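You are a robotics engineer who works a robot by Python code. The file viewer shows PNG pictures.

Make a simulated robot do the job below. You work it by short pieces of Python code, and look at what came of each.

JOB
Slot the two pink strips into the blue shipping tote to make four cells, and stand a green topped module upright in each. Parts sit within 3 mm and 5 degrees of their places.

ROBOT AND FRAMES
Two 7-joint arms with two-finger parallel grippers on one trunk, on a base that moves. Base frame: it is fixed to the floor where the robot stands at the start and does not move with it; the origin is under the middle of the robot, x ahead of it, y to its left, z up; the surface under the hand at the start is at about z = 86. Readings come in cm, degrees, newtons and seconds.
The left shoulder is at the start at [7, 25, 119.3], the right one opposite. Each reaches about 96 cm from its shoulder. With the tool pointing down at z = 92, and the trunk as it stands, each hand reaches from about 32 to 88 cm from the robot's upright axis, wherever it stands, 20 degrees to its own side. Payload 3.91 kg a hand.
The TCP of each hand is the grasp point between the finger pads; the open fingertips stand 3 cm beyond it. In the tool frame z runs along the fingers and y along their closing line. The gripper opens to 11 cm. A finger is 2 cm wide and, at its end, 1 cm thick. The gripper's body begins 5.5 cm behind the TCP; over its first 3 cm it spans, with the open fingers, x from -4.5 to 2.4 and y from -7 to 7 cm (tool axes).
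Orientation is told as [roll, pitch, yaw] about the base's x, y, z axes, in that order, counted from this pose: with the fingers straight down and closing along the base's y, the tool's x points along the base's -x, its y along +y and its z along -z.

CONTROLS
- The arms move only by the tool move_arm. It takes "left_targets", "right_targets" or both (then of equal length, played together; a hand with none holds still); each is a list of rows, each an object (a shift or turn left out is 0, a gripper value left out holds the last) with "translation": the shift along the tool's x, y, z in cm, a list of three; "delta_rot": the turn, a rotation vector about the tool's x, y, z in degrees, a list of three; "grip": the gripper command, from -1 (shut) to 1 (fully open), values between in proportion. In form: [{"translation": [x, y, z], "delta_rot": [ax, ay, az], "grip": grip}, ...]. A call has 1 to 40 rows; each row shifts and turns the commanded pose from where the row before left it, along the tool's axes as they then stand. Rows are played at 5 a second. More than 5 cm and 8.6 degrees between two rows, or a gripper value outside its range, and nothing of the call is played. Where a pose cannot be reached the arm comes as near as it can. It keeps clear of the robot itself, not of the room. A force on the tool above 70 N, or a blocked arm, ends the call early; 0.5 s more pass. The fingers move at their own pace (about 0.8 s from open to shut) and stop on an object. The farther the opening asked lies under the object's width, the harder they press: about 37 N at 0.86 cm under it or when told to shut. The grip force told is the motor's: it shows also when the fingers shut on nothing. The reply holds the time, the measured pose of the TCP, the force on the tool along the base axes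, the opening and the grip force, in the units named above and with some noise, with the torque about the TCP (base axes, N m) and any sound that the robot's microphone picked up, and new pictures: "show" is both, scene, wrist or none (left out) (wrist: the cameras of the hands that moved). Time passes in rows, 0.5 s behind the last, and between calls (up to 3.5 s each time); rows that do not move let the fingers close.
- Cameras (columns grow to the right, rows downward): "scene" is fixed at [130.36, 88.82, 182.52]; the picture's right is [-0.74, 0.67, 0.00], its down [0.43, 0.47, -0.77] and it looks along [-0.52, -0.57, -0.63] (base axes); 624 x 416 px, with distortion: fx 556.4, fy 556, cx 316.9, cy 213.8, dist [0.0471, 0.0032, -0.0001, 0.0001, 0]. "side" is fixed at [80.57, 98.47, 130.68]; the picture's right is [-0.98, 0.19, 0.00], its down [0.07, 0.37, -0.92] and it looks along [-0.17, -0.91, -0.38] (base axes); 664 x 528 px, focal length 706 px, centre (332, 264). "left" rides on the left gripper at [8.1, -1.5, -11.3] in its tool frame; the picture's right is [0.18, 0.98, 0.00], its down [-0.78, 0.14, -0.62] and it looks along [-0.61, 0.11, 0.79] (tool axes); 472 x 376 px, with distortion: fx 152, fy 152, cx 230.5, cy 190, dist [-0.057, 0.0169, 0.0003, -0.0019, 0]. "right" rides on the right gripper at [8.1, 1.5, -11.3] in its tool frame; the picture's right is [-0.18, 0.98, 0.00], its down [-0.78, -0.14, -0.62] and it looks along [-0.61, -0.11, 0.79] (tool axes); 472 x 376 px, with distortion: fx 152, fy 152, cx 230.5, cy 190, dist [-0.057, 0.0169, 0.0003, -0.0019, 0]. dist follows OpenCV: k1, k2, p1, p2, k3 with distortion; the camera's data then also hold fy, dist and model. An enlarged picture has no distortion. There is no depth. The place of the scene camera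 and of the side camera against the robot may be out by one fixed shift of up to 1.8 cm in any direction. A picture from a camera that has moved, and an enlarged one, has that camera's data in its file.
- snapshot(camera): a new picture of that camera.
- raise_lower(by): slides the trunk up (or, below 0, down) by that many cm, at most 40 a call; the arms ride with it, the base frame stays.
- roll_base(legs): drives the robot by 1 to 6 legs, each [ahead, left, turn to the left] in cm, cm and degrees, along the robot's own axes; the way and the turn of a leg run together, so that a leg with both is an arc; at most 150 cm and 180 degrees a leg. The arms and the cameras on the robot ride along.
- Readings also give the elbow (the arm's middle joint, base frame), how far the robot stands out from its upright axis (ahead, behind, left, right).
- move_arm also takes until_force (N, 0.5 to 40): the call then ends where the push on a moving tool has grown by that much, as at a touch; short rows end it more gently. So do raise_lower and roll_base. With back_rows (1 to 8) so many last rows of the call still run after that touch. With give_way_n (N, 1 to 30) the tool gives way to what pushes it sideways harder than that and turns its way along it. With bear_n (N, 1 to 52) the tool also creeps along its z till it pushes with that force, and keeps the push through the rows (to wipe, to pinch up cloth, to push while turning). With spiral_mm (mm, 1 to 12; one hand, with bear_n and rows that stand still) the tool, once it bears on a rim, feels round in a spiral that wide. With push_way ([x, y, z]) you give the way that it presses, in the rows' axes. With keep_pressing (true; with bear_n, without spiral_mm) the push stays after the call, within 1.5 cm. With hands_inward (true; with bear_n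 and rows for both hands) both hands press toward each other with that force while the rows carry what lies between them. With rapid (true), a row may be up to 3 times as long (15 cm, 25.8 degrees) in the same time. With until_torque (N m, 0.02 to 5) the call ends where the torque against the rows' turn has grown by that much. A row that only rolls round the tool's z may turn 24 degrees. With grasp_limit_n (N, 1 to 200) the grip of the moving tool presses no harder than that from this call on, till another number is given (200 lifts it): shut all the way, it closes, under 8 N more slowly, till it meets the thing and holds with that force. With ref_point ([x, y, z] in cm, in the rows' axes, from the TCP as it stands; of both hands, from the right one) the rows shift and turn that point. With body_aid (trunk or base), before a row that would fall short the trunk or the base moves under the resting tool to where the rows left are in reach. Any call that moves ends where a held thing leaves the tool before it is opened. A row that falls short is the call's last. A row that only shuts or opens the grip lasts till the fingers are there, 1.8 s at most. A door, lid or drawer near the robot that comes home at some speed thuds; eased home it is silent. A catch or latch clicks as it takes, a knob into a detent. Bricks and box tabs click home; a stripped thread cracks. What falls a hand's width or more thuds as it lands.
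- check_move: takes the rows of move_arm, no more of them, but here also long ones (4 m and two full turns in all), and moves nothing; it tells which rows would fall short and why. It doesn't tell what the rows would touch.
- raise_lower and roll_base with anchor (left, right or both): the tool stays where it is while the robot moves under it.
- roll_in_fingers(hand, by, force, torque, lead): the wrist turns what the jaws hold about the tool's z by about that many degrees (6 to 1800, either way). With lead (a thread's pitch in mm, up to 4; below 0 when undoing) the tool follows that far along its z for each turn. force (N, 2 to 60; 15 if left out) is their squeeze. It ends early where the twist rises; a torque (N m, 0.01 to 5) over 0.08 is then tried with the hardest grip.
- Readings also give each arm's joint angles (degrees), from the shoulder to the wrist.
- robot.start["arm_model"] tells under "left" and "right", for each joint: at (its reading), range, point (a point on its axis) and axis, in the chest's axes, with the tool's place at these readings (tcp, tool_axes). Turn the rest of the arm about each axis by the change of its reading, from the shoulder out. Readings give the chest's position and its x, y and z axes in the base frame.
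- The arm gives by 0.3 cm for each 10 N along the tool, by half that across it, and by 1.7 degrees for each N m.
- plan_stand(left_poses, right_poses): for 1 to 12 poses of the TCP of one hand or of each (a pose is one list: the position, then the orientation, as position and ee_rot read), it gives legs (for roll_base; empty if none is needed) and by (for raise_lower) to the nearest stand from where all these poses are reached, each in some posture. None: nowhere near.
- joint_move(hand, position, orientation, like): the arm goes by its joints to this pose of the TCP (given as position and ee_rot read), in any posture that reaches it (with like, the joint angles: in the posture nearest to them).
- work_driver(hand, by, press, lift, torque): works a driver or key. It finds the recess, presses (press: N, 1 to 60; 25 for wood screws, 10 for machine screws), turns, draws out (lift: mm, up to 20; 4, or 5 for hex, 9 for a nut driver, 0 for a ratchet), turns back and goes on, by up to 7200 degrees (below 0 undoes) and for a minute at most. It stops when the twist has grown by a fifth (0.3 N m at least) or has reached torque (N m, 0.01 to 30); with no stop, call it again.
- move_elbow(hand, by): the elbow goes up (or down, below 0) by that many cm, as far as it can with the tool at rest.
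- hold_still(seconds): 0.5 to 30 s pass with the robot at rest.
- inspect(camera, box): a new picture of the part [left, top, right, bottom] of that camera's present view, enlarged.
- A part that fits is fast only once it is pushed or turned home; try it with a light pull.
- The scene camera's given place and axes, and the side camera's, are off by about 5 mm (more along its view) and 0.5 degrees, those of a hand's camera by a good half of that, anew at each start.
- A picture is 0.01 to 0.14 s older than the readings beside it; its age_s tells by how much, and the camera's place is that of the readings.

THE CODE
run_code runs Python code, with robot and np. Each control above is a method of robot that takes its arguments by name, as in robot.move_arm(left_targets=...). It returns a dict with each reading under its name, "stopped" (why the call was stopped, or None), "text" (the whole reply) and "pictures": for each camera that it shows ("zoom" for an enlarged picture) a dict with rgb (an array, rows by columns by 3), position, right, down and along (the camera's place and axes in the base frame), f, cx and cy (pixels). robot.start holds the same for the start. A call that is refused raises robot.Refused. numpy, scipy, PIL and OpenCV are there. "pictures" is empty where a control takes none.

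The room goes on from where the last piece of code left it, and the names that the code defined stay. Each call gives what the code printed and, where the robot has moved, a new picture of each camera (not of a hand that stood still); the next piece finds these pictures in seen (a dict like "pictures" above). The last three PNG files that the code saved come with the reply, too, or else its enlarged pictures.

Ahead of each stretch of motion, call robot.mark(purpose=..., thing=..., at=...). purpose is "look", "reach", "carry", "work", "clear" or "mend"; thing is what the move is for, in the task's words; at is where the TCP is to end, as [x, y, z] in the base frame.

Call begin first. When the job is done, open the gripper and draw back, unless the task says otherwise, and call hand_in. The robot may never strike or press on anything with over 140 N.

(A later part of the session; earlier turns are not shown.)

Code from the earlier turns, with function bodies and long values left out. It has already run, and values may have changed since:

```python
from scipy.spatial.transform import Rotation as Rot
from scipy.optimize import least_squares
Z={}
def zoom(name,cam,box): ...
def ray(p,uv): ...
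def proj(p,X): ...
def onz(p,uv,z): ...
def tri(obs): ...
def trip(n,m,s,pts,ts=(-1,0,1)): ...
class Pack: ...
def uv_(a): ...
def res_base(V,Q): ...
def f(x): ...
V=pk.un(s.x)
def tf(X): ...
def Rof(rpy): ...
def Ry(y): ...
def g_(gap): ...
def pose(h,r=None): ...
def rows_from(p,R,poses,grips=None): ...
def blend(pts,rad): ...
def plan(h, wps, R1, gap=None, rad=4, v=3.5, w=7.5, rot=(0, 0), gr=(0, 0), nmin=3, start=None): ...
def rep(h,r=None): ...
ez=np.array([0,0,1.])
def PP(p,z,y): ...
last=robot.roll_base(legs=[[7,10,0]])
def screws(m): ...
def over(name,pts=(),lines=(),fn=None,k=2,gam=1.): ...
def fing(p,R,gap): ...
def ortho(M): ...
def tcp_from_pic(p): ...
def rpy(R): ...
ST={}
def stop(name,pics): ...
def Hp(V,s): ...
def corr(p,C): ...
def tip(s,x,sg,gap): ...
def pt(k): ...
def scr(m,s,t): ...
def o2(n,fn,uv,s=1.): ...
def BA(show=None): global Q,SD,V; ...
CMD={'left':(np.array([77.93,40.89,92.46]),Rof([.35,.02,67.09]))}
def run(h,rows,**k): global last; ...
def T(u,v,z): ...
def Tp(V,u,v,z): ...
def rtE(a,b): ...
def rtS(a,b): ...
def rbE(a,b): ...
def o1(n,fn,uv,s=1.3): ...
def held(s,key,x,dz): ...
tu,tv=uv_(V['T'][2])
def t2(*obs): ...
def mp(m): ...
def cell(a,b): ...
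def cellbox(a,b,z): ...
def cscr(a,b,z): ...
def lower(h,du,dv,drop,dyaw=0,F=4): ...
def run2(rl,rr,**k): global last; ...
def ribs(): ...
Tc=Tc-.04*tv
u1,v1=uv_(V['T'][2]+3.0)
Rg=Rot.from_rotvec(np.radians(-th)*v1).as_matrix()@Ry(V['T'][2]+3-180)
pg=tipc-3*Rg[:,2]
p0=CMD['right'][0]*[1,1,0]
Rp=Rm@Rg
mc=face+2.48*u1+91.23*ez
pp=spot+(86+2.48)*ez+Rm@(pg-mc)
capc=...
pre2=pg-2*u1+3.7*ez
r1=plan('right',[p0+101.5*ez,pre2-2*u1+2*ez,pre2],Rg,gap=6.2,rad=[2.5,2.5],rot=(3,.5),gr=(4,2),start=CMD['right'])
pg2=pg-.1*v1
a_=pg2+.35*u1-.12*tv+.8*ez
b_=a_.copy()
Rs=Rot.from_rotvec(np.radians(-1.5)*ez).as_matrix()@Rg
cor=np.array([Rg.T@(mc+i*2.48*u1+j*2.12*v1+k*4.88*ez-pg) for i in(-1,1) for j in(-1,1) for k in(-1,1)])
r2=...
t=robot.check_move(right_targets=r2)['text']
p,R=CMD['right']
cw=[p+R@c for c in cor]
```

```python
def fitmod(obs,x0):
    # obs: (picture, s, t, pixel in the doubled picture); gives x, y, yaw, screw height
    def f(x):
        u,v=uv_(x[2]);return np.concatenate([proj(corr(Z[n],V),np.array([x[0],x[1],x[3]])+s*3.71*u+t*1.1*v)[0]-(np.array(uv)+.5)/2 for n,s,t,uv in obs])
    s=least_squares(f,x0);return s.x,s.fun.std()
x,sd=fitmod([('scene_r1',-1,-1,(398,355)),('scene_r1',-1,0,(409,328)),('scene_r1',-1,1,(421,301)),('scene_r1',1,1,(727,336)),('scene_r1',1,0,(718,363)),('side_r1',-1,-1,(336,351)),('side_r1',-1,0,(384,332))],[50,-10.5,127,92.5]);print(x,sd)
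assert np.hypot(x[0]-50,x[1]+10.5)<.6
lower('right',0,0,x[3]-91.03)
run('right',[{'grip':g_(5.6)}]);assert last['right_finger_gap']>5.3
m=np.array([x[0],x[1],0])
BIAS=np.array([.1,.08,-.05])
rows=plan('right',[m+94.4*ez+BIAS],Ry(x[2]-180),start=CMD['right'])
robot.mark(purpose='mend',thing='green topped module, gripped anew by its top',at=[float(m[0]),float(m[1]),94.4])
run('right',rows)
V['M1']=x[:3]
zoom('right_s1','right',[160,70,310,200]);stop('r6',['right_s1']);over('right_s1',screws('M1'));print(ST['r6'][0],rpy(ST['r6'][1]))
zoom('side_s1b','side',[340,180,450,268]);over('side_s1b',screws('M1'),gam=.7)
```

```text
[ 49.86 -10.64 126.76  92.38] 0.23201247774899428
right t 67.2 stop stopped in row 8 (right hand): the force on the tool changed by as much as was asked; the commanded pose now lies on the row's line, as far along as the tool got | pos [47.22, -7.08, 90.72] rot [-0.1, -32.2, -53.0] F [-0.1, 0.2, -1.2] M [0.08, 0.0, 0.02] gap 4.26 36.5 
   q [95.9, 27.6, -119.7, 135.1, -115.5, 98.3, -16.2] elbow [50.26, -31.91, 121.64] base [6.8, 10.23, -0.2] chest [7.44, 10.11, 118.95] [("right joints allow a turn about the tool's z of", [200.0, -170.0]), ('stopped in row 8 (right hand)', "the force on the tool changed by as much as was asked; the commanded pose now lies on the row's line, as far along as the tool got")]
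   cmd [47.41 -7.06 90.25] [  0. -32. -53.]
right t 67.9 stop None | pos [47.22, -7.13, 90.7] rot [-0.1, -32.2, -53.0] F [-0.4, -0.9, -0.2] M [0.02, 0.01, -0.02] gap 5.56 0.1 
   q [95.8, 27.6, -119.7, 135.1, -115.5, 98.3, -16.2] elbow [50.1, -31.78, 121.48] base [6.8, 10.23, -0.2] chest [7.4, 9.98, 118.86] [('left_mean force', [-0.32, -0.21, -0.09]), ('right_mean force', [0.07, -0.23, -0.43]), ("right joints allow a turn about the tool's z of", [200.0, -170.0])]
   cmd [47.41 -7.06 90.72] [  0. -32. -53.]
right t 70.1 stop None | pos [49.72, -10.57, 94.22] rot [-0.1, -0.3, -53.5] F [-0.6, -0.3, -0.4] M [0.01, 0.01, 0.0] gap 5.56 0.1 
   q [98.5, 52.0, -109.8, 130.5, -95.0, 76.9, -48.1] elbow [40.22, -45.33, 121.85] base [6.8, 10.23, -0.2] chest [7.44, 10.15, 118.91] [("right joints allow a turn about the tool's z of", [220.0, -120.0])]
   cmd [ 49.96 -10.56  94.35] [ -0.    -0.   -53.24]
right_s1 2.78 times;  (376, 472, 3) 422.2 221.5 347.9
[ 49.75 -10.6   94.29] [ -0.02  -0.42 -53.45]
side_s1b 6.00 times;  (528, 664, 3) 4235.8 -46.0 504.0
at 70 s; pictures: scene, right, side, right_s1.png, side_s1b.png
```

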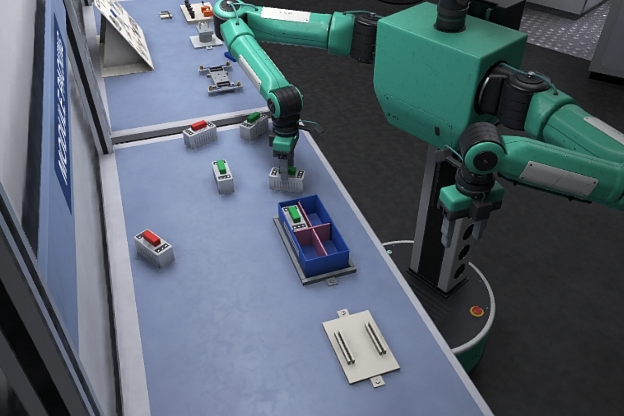

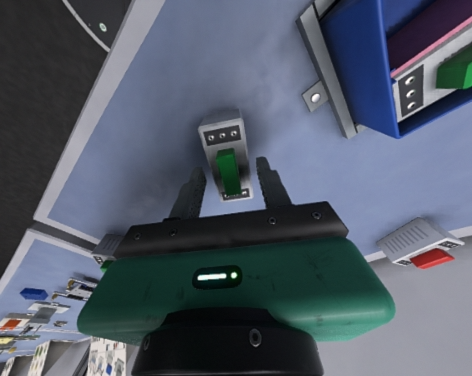

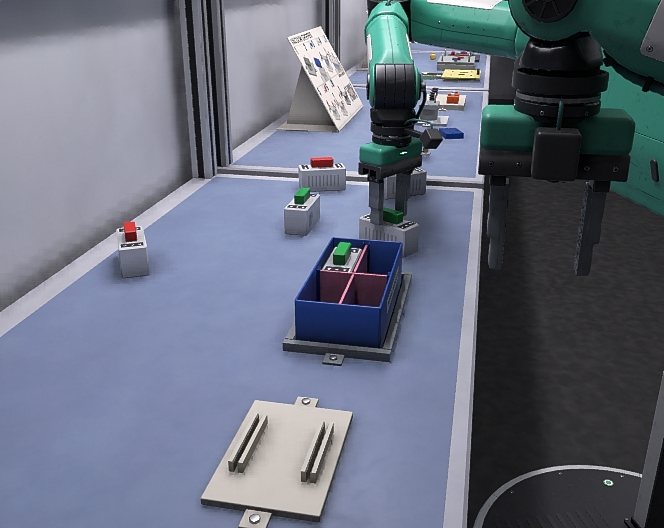

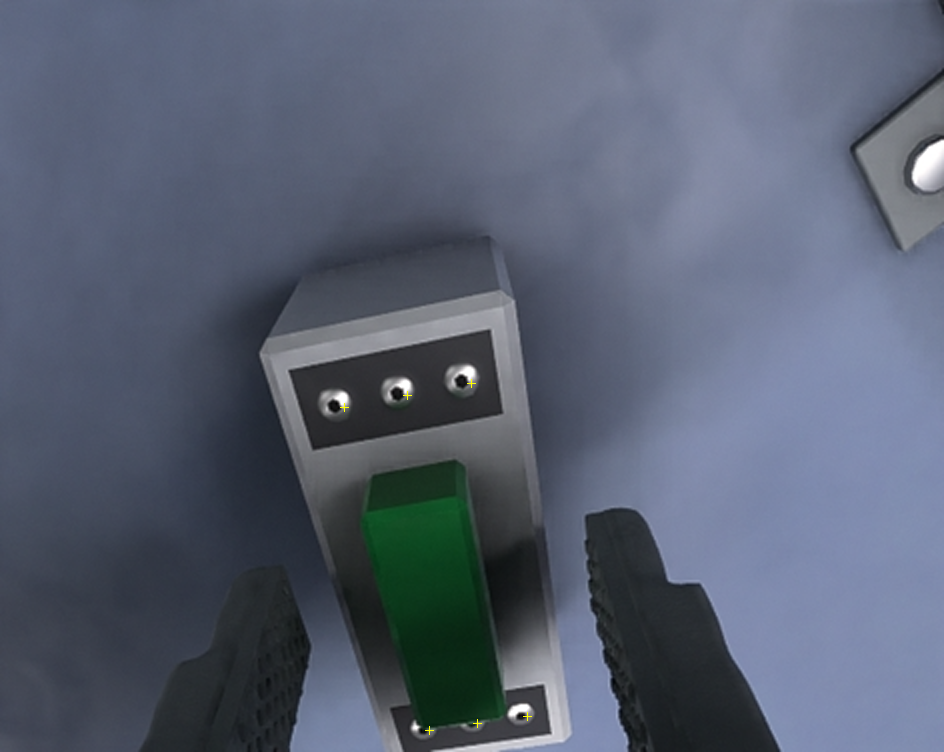

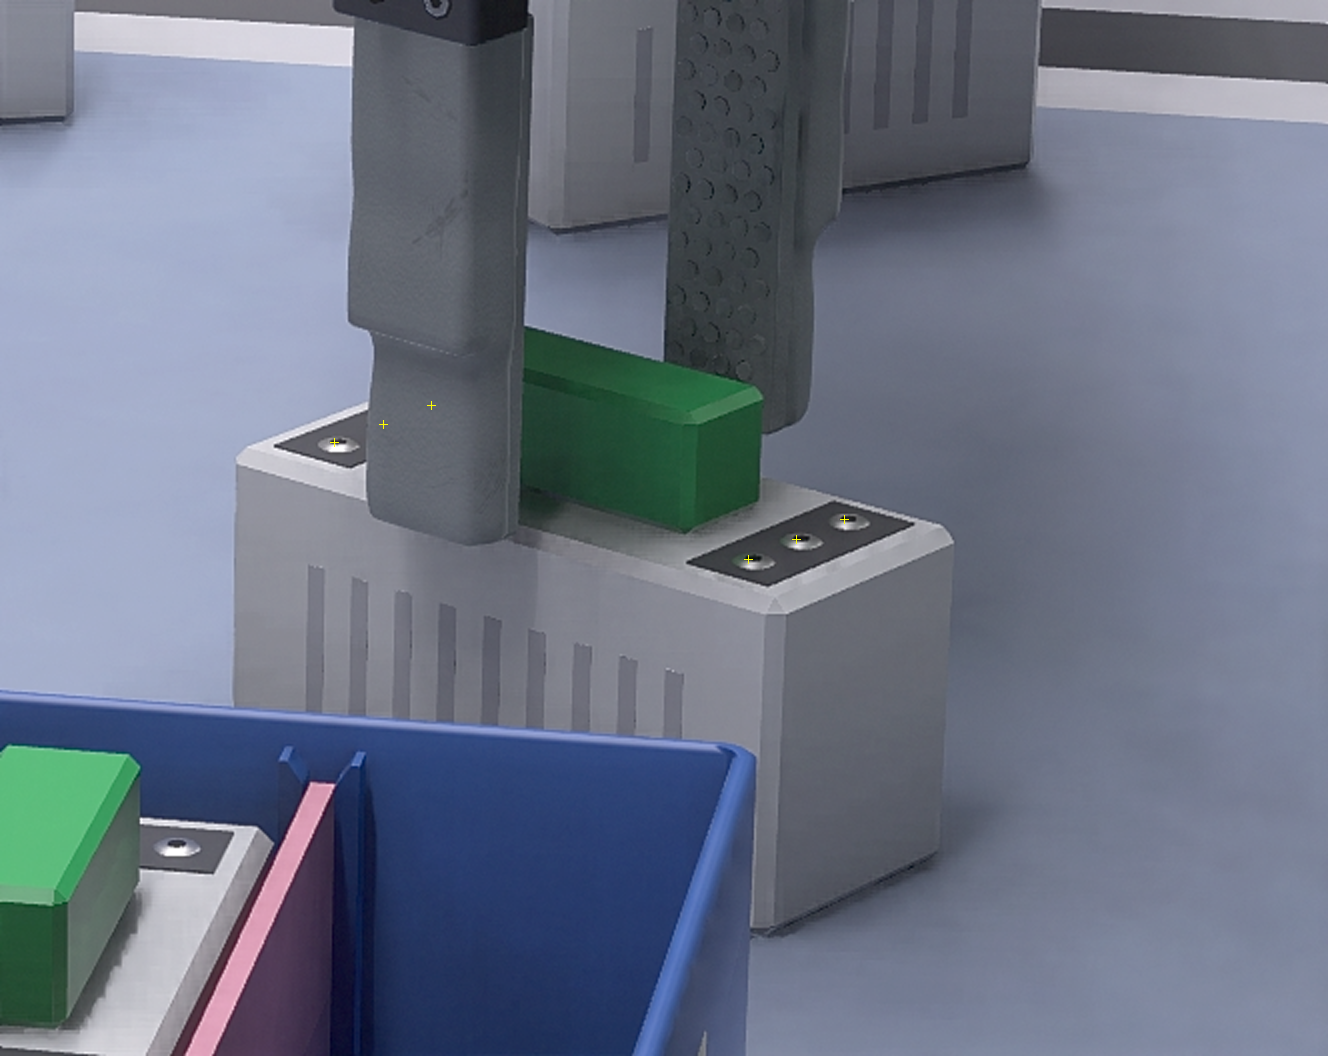

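```python
def carry(m,a,b,tag,thing,off=(0,0)):
    run('right',[{'grip':-1}])
    assert 1.5<last['right_finger_gap']<2.0
    zg=CMD['right'][0][2];c=cell(a,b)+off[0]*tu+off[1]*tv;p0=CMD['right'][0]*[1,1,0]
    rows=plan('right',[p0+105*ez,c+105*ez,c+(zg+7.4)*ez],Ry(-113.03),rad=[3.5,3],rot=(3,.5),start=CMD['right'])
    t=robot.check_move(right_targets=rows)['text'];print(len(rows),t);assert 'every row' in t and all('grip' not in r for r in rows)
    robot.mark(purpose='carry',thing=thing,at=[float(c[0]),float(c[1]),float(zg+.35)])
    run('right',rows)
    pts=cscr(a,b,98.43);c3=cell(a,b)+95*ez
    zoom('right_'+tag,'right',[130,50,330,210]);stop('r'+tag,['right_'+tag]);over('right_'+tag,pts+ribs(),gam=.7);print(tf(ST['r'+tag][0]),rpy(ST['r'+tag][1]))
    x,y=proj(corr(dict(robot.start['pictures']['side'],cam='side'),V),c3)[0].round().astype(int).tolist()
    zoom('side_'+tag,'side',[x-55,y-44,x+55,y+44]);over('side_'+tag,pts+ribs(),gam=.7)
    x,y=proj(corr(dict(robot.start['pictures']['scene'],cam='scene'),V),c3)[0].round().astype(int).tolist()
    zoom('scene_'+tag,'scene',[x-52,y-35,x+52,y+34]);over('scene_'+tag,pts+ribs(),gam=.7)
V['T'][:2]=Tc[:2]
carry(m,1,-1,'t1','green topped module',off=(.2,-.15))
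```

```text
right t 70.9 stop None | pos [49.72, -10.55, 94.25] rot [-0.2, -0.3, -53.5] F [1.0, -0.1, -0.2] M [0.0, -0.02, 0.01] gap 1.72 37.1 
   q [98.5, 51.9, -109.8, 130.5, -94.9, 77.0, -48.1] elbow [40.02, -45.15, 121.86] base [6.8, 10.23, -0.2] chest [7.46, 10.15, 118.91] [('left_mean force', [-0.32, -0.31, -0.38]), ('right_mean force', [0.08, 0.04, -0.29]), ("right joints allow a turn about the tool's z of", [220.0, -120.0])]
   cmd [ 49.96 -10.56  94.35] [ -0.    -0.   -53.24]
16 every row is in reach
right t 75.1 stop None | pos [65.75, 16.51, 101.6] rot [0.1, -0.2, -113.0] F [-0.7, -0.4, -2.9] M [0.0, -0.02, -0.03] gap 1.72 37.1 
   q [102.8, 7.4, -104.1, 84.1, -76.0, 79.3, 6.9] elbow [53.27, -18.32, 127.35] base [6.8, 10.23, -0.2] chest [7.54, 10.24, 118.84] [("right joints allow a turn about the tool's z of", [190.0, -180.0])]
   cmd [ 65.83  16.47 101.75] [   0.     -0.   -113.03]
right_t1 2.24 times;  (376, 472, 3) 340.4 235.4 330.2
[  5.86  -2.48 101.71] [  -0.02   -0.14 -112.89]
side_t1 6.00 times;  (528, 664, 3) 4235.8 368.0 252.0
scene_t1 6.00 times;  (414, 624, 3) 3337.9 359.2 82.7
at 75 s; pictures: scene, right, side, right_t1.png, side_t1.png, scene_t1.png
```

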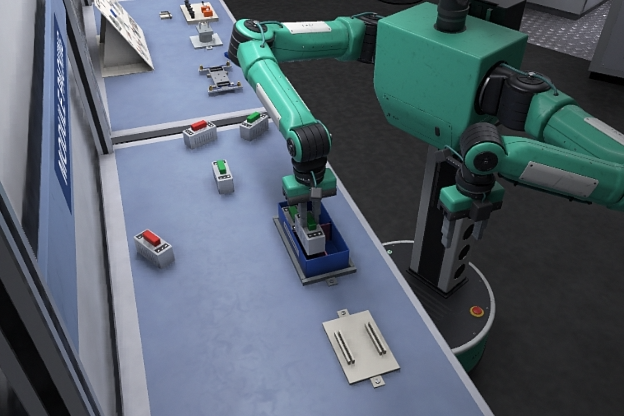

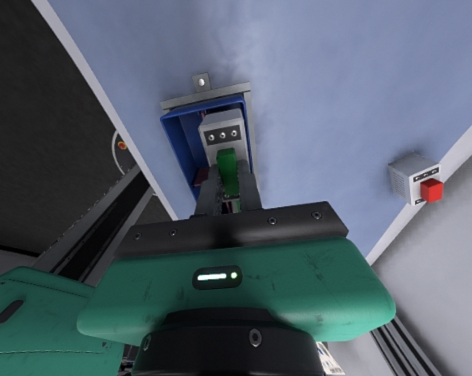

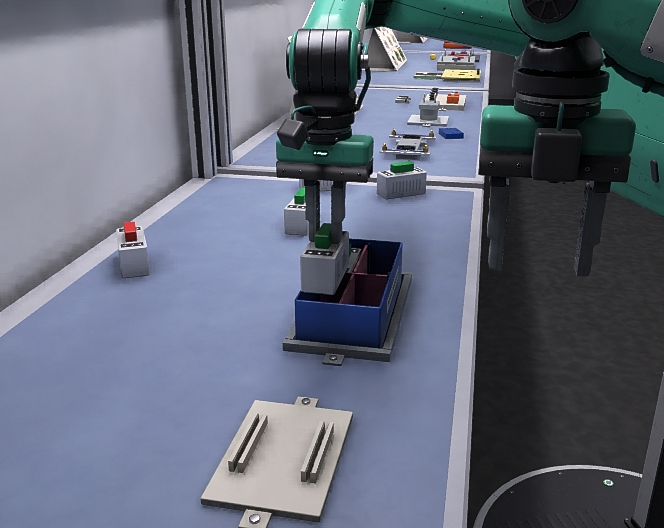

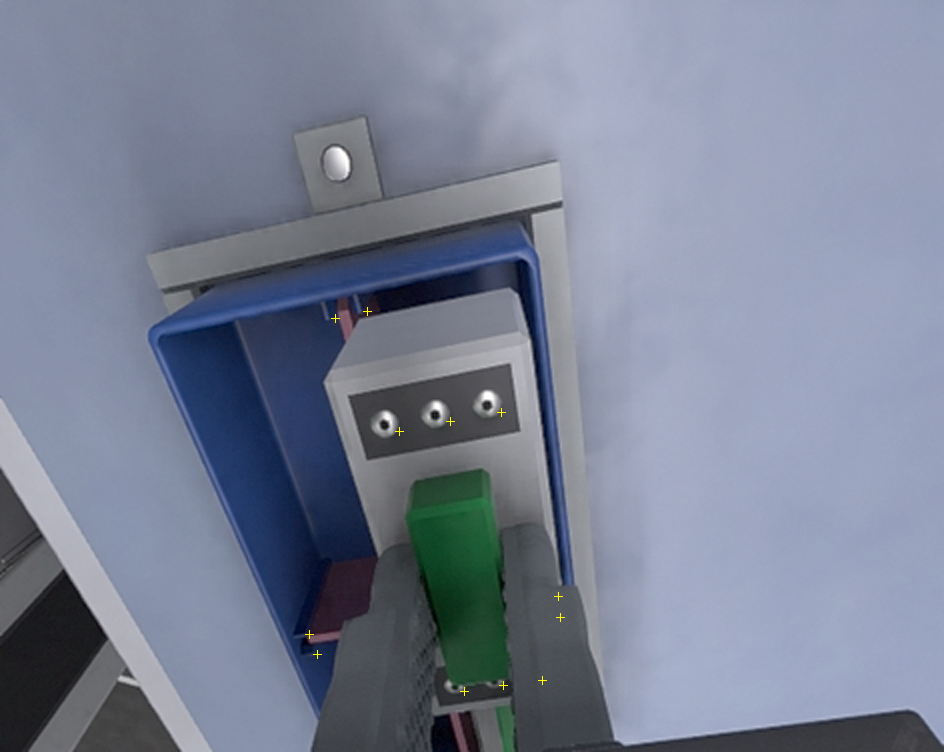

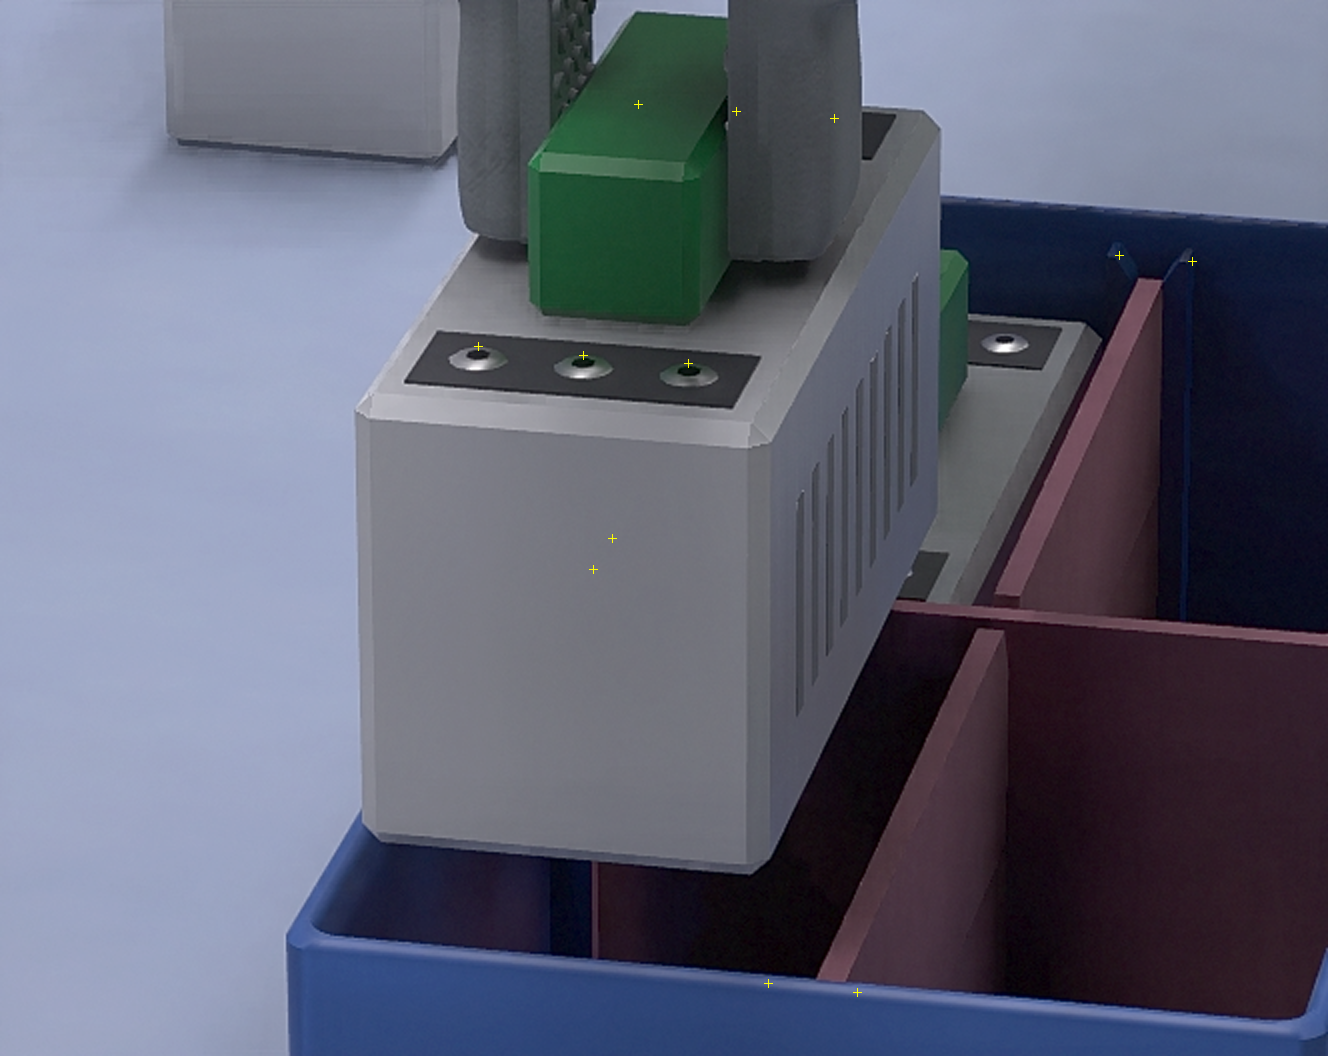

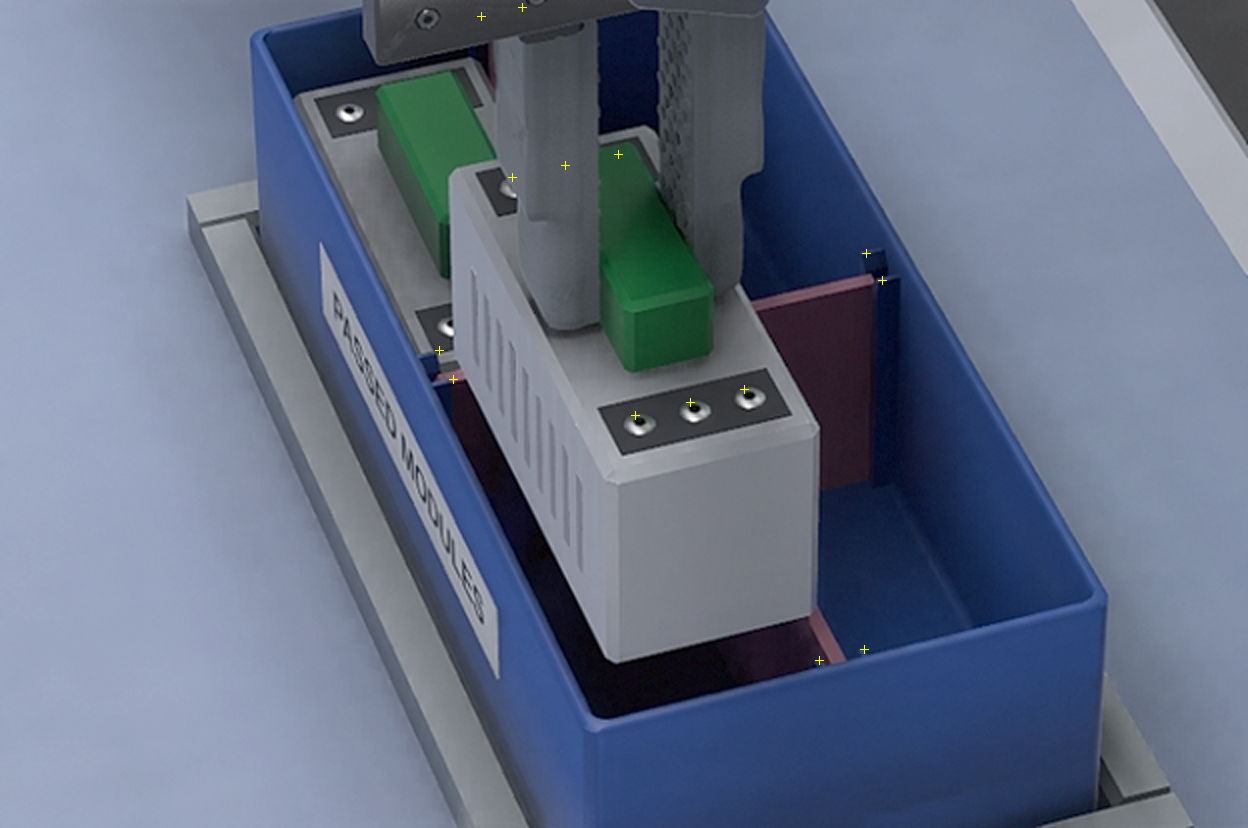

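```python
def place(a,b,tag,sidepx,scenepx):
    X=np.array([t2(('side_'+tag,p),('scene_'+tag,q))[0] for p,q in zip(sidepx,scenepx)]);print(X)
    e=X.mean(0)-[a*5.67+3.71,b*2.67,0];print(e);assert np.abs(e[:2]).max()<.45
    lower('right',-e[0],-e[1],e[2]-91.38)
    zoom('right_'+tag+'b','right',[130,50,330,210]);over('right_'+tag+'b',cscr(a,b,91.38)+ribs(),gam=.7)
    zoom('scene_'+tag+'b','scene',[262,193,366,262]);over('scene_'+tag+'b',cscr(a,b,91.38)+ribs(),gam=.7)
place(1,-1,'t1',[(478,354),(583,362),(689,371)],[(640,421),(695,408),(750,395)])
```

```text
[[ 9.58 -3.73 98.42]
 [ 9.57 -2.63 98.43]
 [ 9.56 -1.52 98.42]]
[ 0.19  0.04 98.42]
right t 79.4 stop stopped in row 19 (right hand): the force on the tool changed by as much as was asked; the commanded pose now lies on the row's line, as far along as the tool got | pos [65.59, 16.15, 94.69] rot [0.1, -0.2, -113.1] F [-0.7, 0.7, -1.0] M [-0.06, 0.01, -0.08] gap 1.72 37.2 
   q [97.5, 7.0, -107.5, 84.0, -80.8, 74.6, 7.6] elbow [53.59, -18.03, 123.42] base [6.81, 10.23, -0.2] chest [7.55, 10.24, 118.83] [("right joints allow a turn about the tool's z of", [170.0, -180.0]), ('stopped in row 19 (right hand)', "the force on the tool changed by as much as was asked; the commanded pose now lies on the row's line, as far along as the tool got")]
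   cmd [65.79 16.28 94.21] [   0.     -0.   -113.03]
right_t1b 2.24 times;  (376, 472, 3) 340.4 235.4 330.2
scene_t1b 6.00 times;  (414, 624, 3) 3337.9 329.2 124.5
at 79 s; pictures: scene, right, side, right_t1b.png, scene_t1b.png
```

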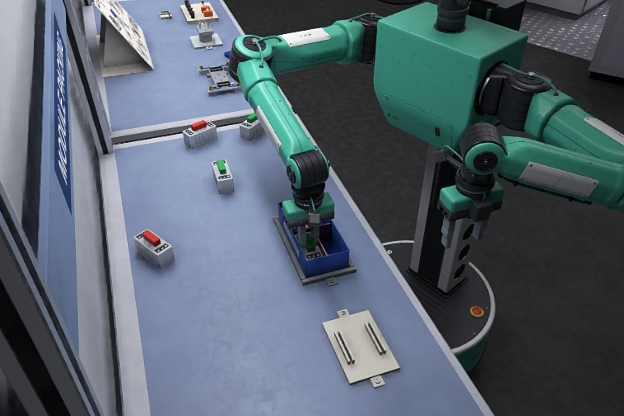

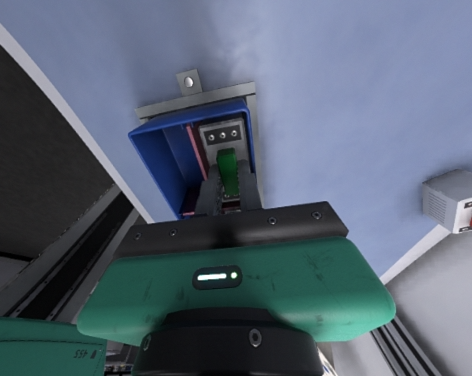

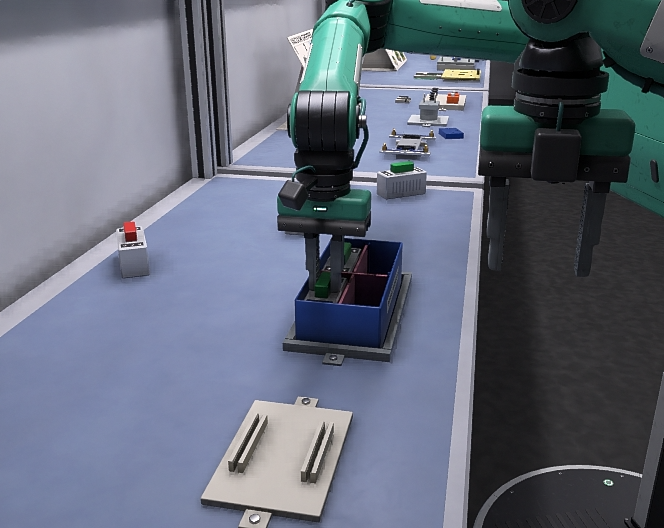

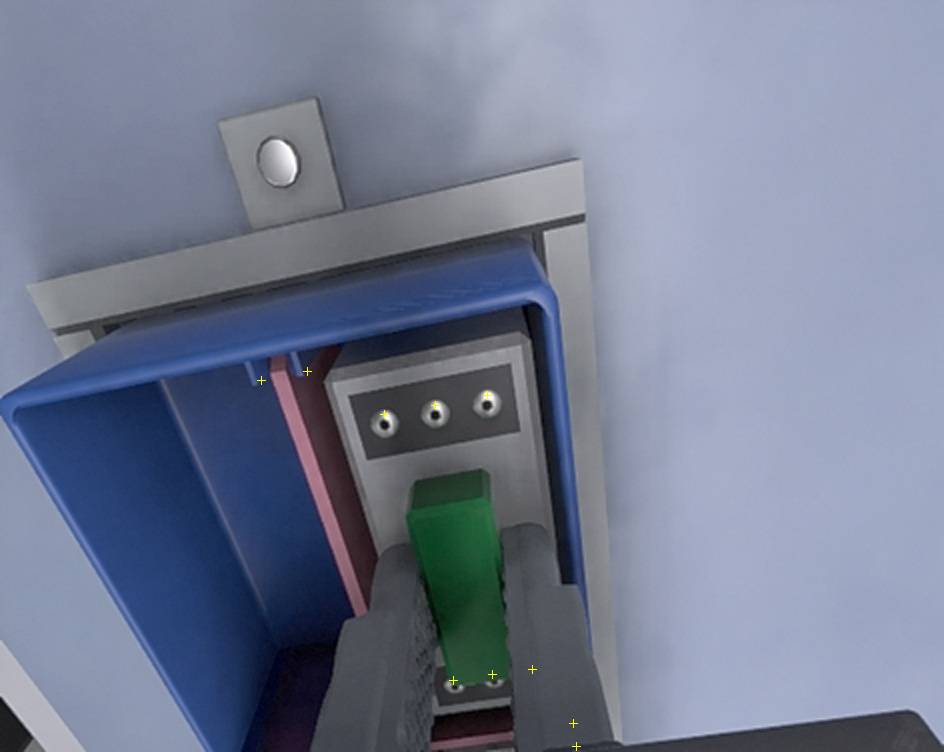

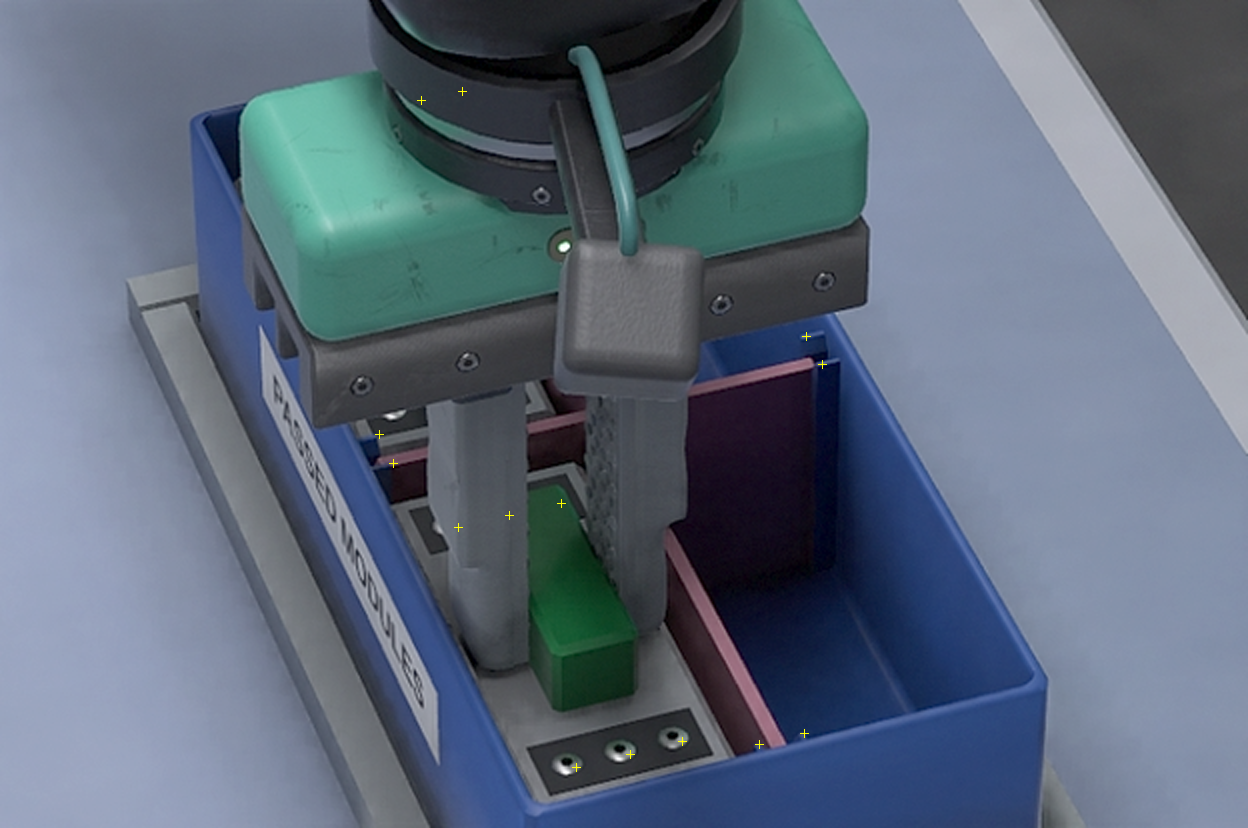

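```python
def offs(n,px,a,b,s=1): 
    X=np.array([tf(onz(corr(Z[n],V),(np.array(q)+.5)/2,91.38)) for q in px]);return X.mean(0)[:2]-[a*5.67+s*3.71,b*2.67]
e=offs('scene_t1b',[(567,762),(620,749),(673,736)],1,-1);print(e)
p,R=CMD['right'];p1=p-e[0]*tu-e[1]*tv
run('right',rows_from(p,R,[((p+p1)/2,R),(p1,R)]))
zoom('scene_t1c','scene',[262,193,366,262]);over('scene_t1c',cscr(1,-1,91.38)+ribs(),gam=.7)
```

```text
[-0.2  -0.13]
right t 80.0 stop None | pos [65.67, 16.37, 94.55] rot [0.0, -0.3, -113.1] F [0.2, 1.3, -1.0] M [-0.05, 0.04, 0.0] gap 1.72 37.2 
   q [97.4, 6.7, -107.4, 83.6, -80.7, 74.7, 7.6] elbow [53.73, -17.85, 123.68] base [6.8, 10.23, -0.2] chest [7.53, 10.24, 118.84] [("right joints allow a turn about the tool's z of", [170.0, -180.0])]
   cmd [65.76 16.52 94.69] [   0.     -0.   -113.03]
scene_t1c 6.00 times;  (414, 624, 3) 3337.9 329.2 124.5
at 80 s; pictures: scene, side, scene_t1c.png
```

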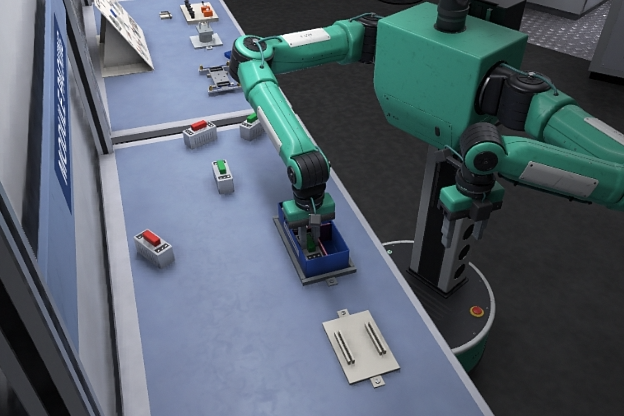

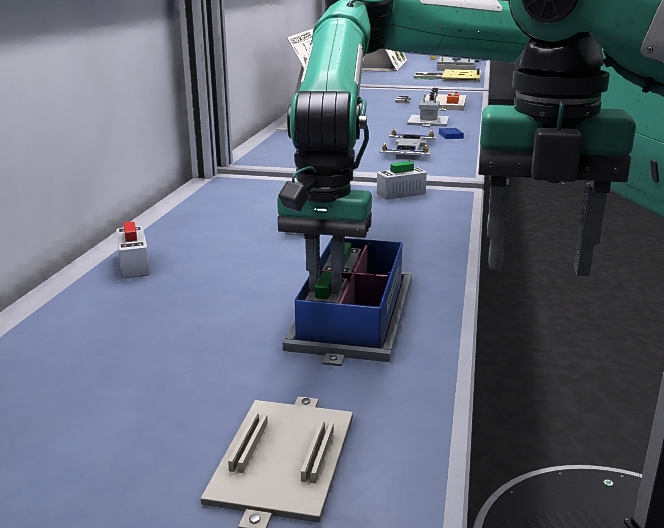

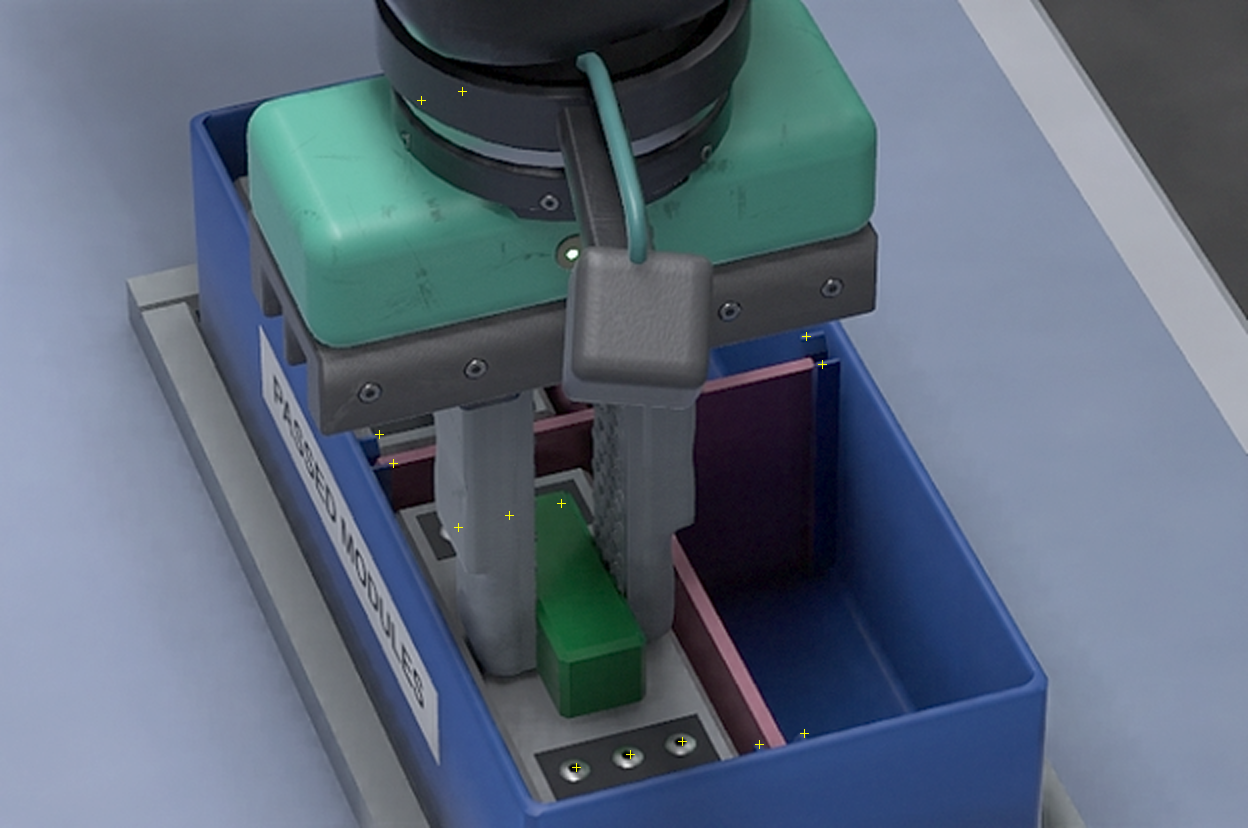

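```python
def nextmod(name,tag,thing):
    robot.mark(purpose='clear',thing='green topped module in its cell',at=[float(x) for x in CMD['right'][0]])
    run('right',[{'grip':g_(2.4)}]);assert last['right_finger_gap']>2.2
    p0=CMD['right'][0]*[1,1,0];m=mp(name)+[.1,.08,0]
    rows=plan('right',[p0+102*ez,m+102*ez,m+94.45*ez],Ry(V[name][2]-180),gap=3.8,rad=[3.5,4],rot=(5,4),gr=(5,4),start=CMD['right'])
    assert min(r['grip'] for r in rows)>=g_(2.39)
    t=robot.check_move(right_targets=rows)['text'];print(len(rows),t);assert 'every row' in t
    robot.mark(purpose='reach',thing=thing,at=[float(m[0]),float(m[1]),94.45])
    run('right',rows)
    zoom('right_'+tag,'right',[160,70,310,200]);stop('r'+tag,['right_'+tag]);over('right_'+tag,screws(name));print(ST['r'+tag][0],rpy(ST['r'+tag][1]))
    zoom('scene_'+tag,'scene',[262,193,366,262]);over('scene_'+tag,sum([cscr(a,b,91.38) for a in(-1,1) for b in(-1,1)],[])+ribs(),gam=.7)
    return m
m=nextmod('M3','u1','third green topped module')
```

```text
right t 80.6 stop None | pos [65.64, 16.5, 94.73] rot [0.0, -0.3, -113.0] F [-0.1, 0.4, 0.0] M [-0.02, 0.02, 0.0] gap 2.43 0.1 
   q [97.4, 6.5, -107.4, 83.4, -80.6, 74.8, 7.6] elbow [53.89, -17.47, 123.67] base [6.8, 10.23, -0.2] chest [7.52, 10.25, 118.84] [('left_mean force', [0.1, 0.28, -0.09]), ('right_mean force', [0.21, 0.02, -0.34]), ("right joints allow a turn about the tool's z of", [170.0, -180.0])]
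   cmd [65.76 16.52 94.69] [   0.     -0.   -113.03]
18 every row is in reach
right t 85.5 stop None | pos [62.4, -24.14, 94.55] rot [0.2, 0.1, -113.9] F [0.5, 0.1, 0.3] M [0.03, 0.0, -0.03] gap 3.61 0.1 
   q [102.4, 59.8, -113.7, 107.0, -88.0, 75.5, -20.2] elbow [35.69, -48.64, 122.78] base [6.8, 10.23, -0.2] chest [7.46, 10.03, 118.86] [("right joints allow a turn about the tool's z of", [190.0, -150.0])]
   cmd [ 62.63 -24.22  94.45] [   0.      0.   -114.04]
right_u1 2.78 times;  (376, 472, 3) 422.2 221.5 347.9
[ 62.34 -24.12  94.6 ] [   0.13    0.14 -113.83]
scene_u1 6.00 times;  (414, 624, 3) 3337.9 329.2 124.5
at 85 s; pictures: scene, right, side, right_u1.png, scene_u1.png
```

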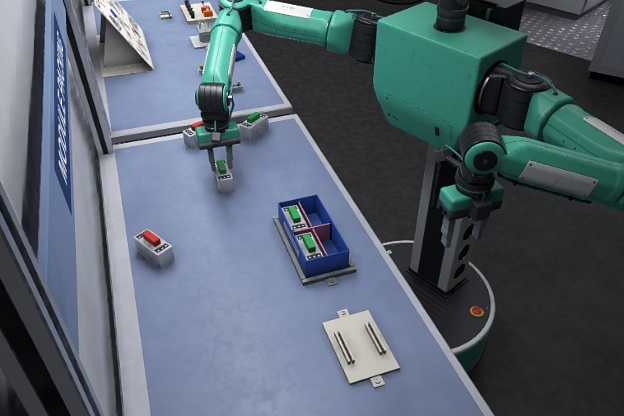

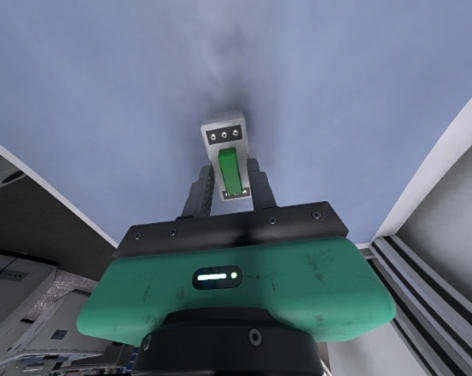

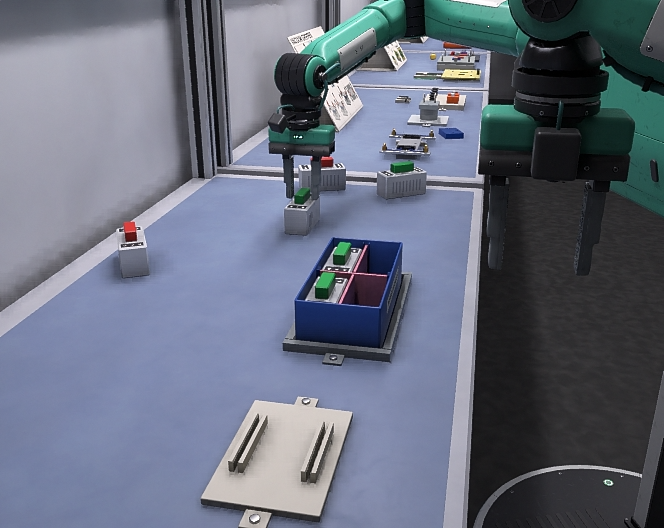

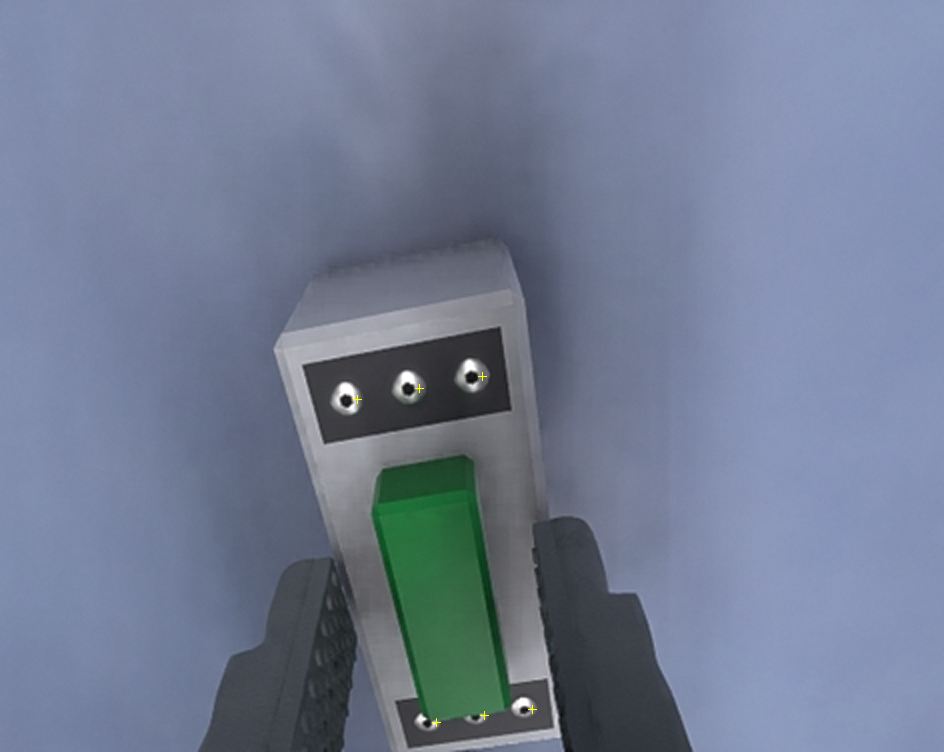

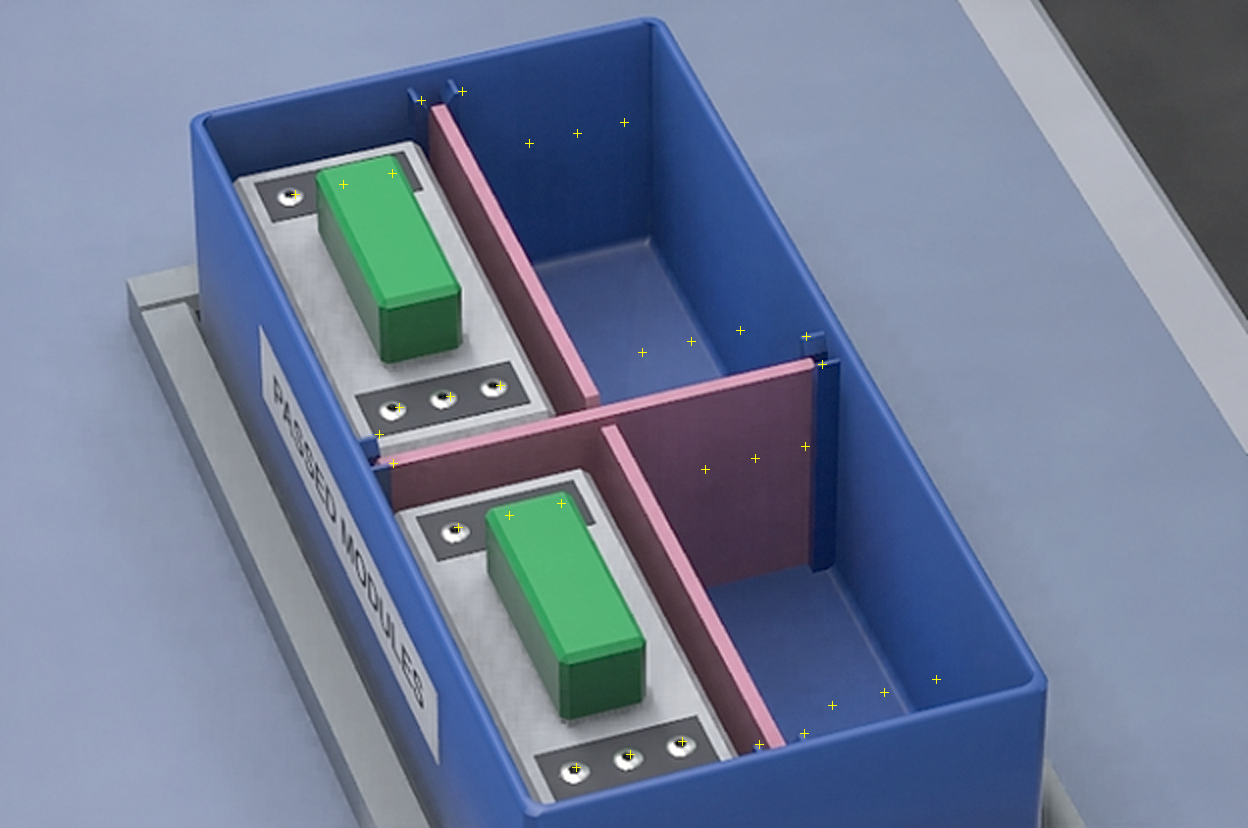

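```python
carry(m,1,1,'v1','third green topped module',off=(.15,-.05))
```

```text
right t 86.0 stop None | pos [62.36, -24.12, 94.57] rot [0.1, 0.1, -113.9] F [-0.1, 0.1, -0.5] M [0.02, 0.0, 0.04] gap 1.76 37.5 
   q [102.4, 59.8, -113.7, 107.1, -87.9, 75.6, -20.2] elbow [35.69, -48.64, 122.78] base [6.8, 10.23, -0.2] chest [7.46, 10.02, 118.86] [('left_mean force', [-0.1, -0.06, -0.05]), ('right_mean force', [0.11, 0.19, 0.19]), ("right joints allow a turn about the tool's z of", [190.0, -150.0])]
   cmd [ 62.63 -24.22  94.45] [   0.      0.   -114.04]
18 every row is in reach
right t 90.8 stop None | pos [60.64, 18.56, 101.8] rot [0.1, 0.0, -113.0] F [-0.5, -0.8, -1.6] M [0.0, 0.08, -0.01] gap 1.75 37.1 
   q [104.3, 6.2, -103.8, 90.9, -75.9, 77.8, 14.7] elbow [52.89, -17.17, 128.23] base [6.8, 10.23, -0.2] chest [7.61, 10.34, 118.8] [("right joints allow a turn about the tool's z of", [180.0, -180.0])]
   cmd [ 60.8   18.55 101.85] [  -0.      0.   -113.03]
right_v1 2.24 times;  (376, 472, 3) 340.4 235.4 330.2
[  5.73   2.79 101.77] [   0.12   -0.04 -112.96]
side_v1 6.00 times;  (528, 664, 3) 4235.8 122.0 234.0
scene_v1 6.00 times;  (414, 624, 3) 3337.9 227.4 112.8
at 91 s; pictures: scene, right, side, right_v1.png, side_v1.png, scene_v1.png
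```

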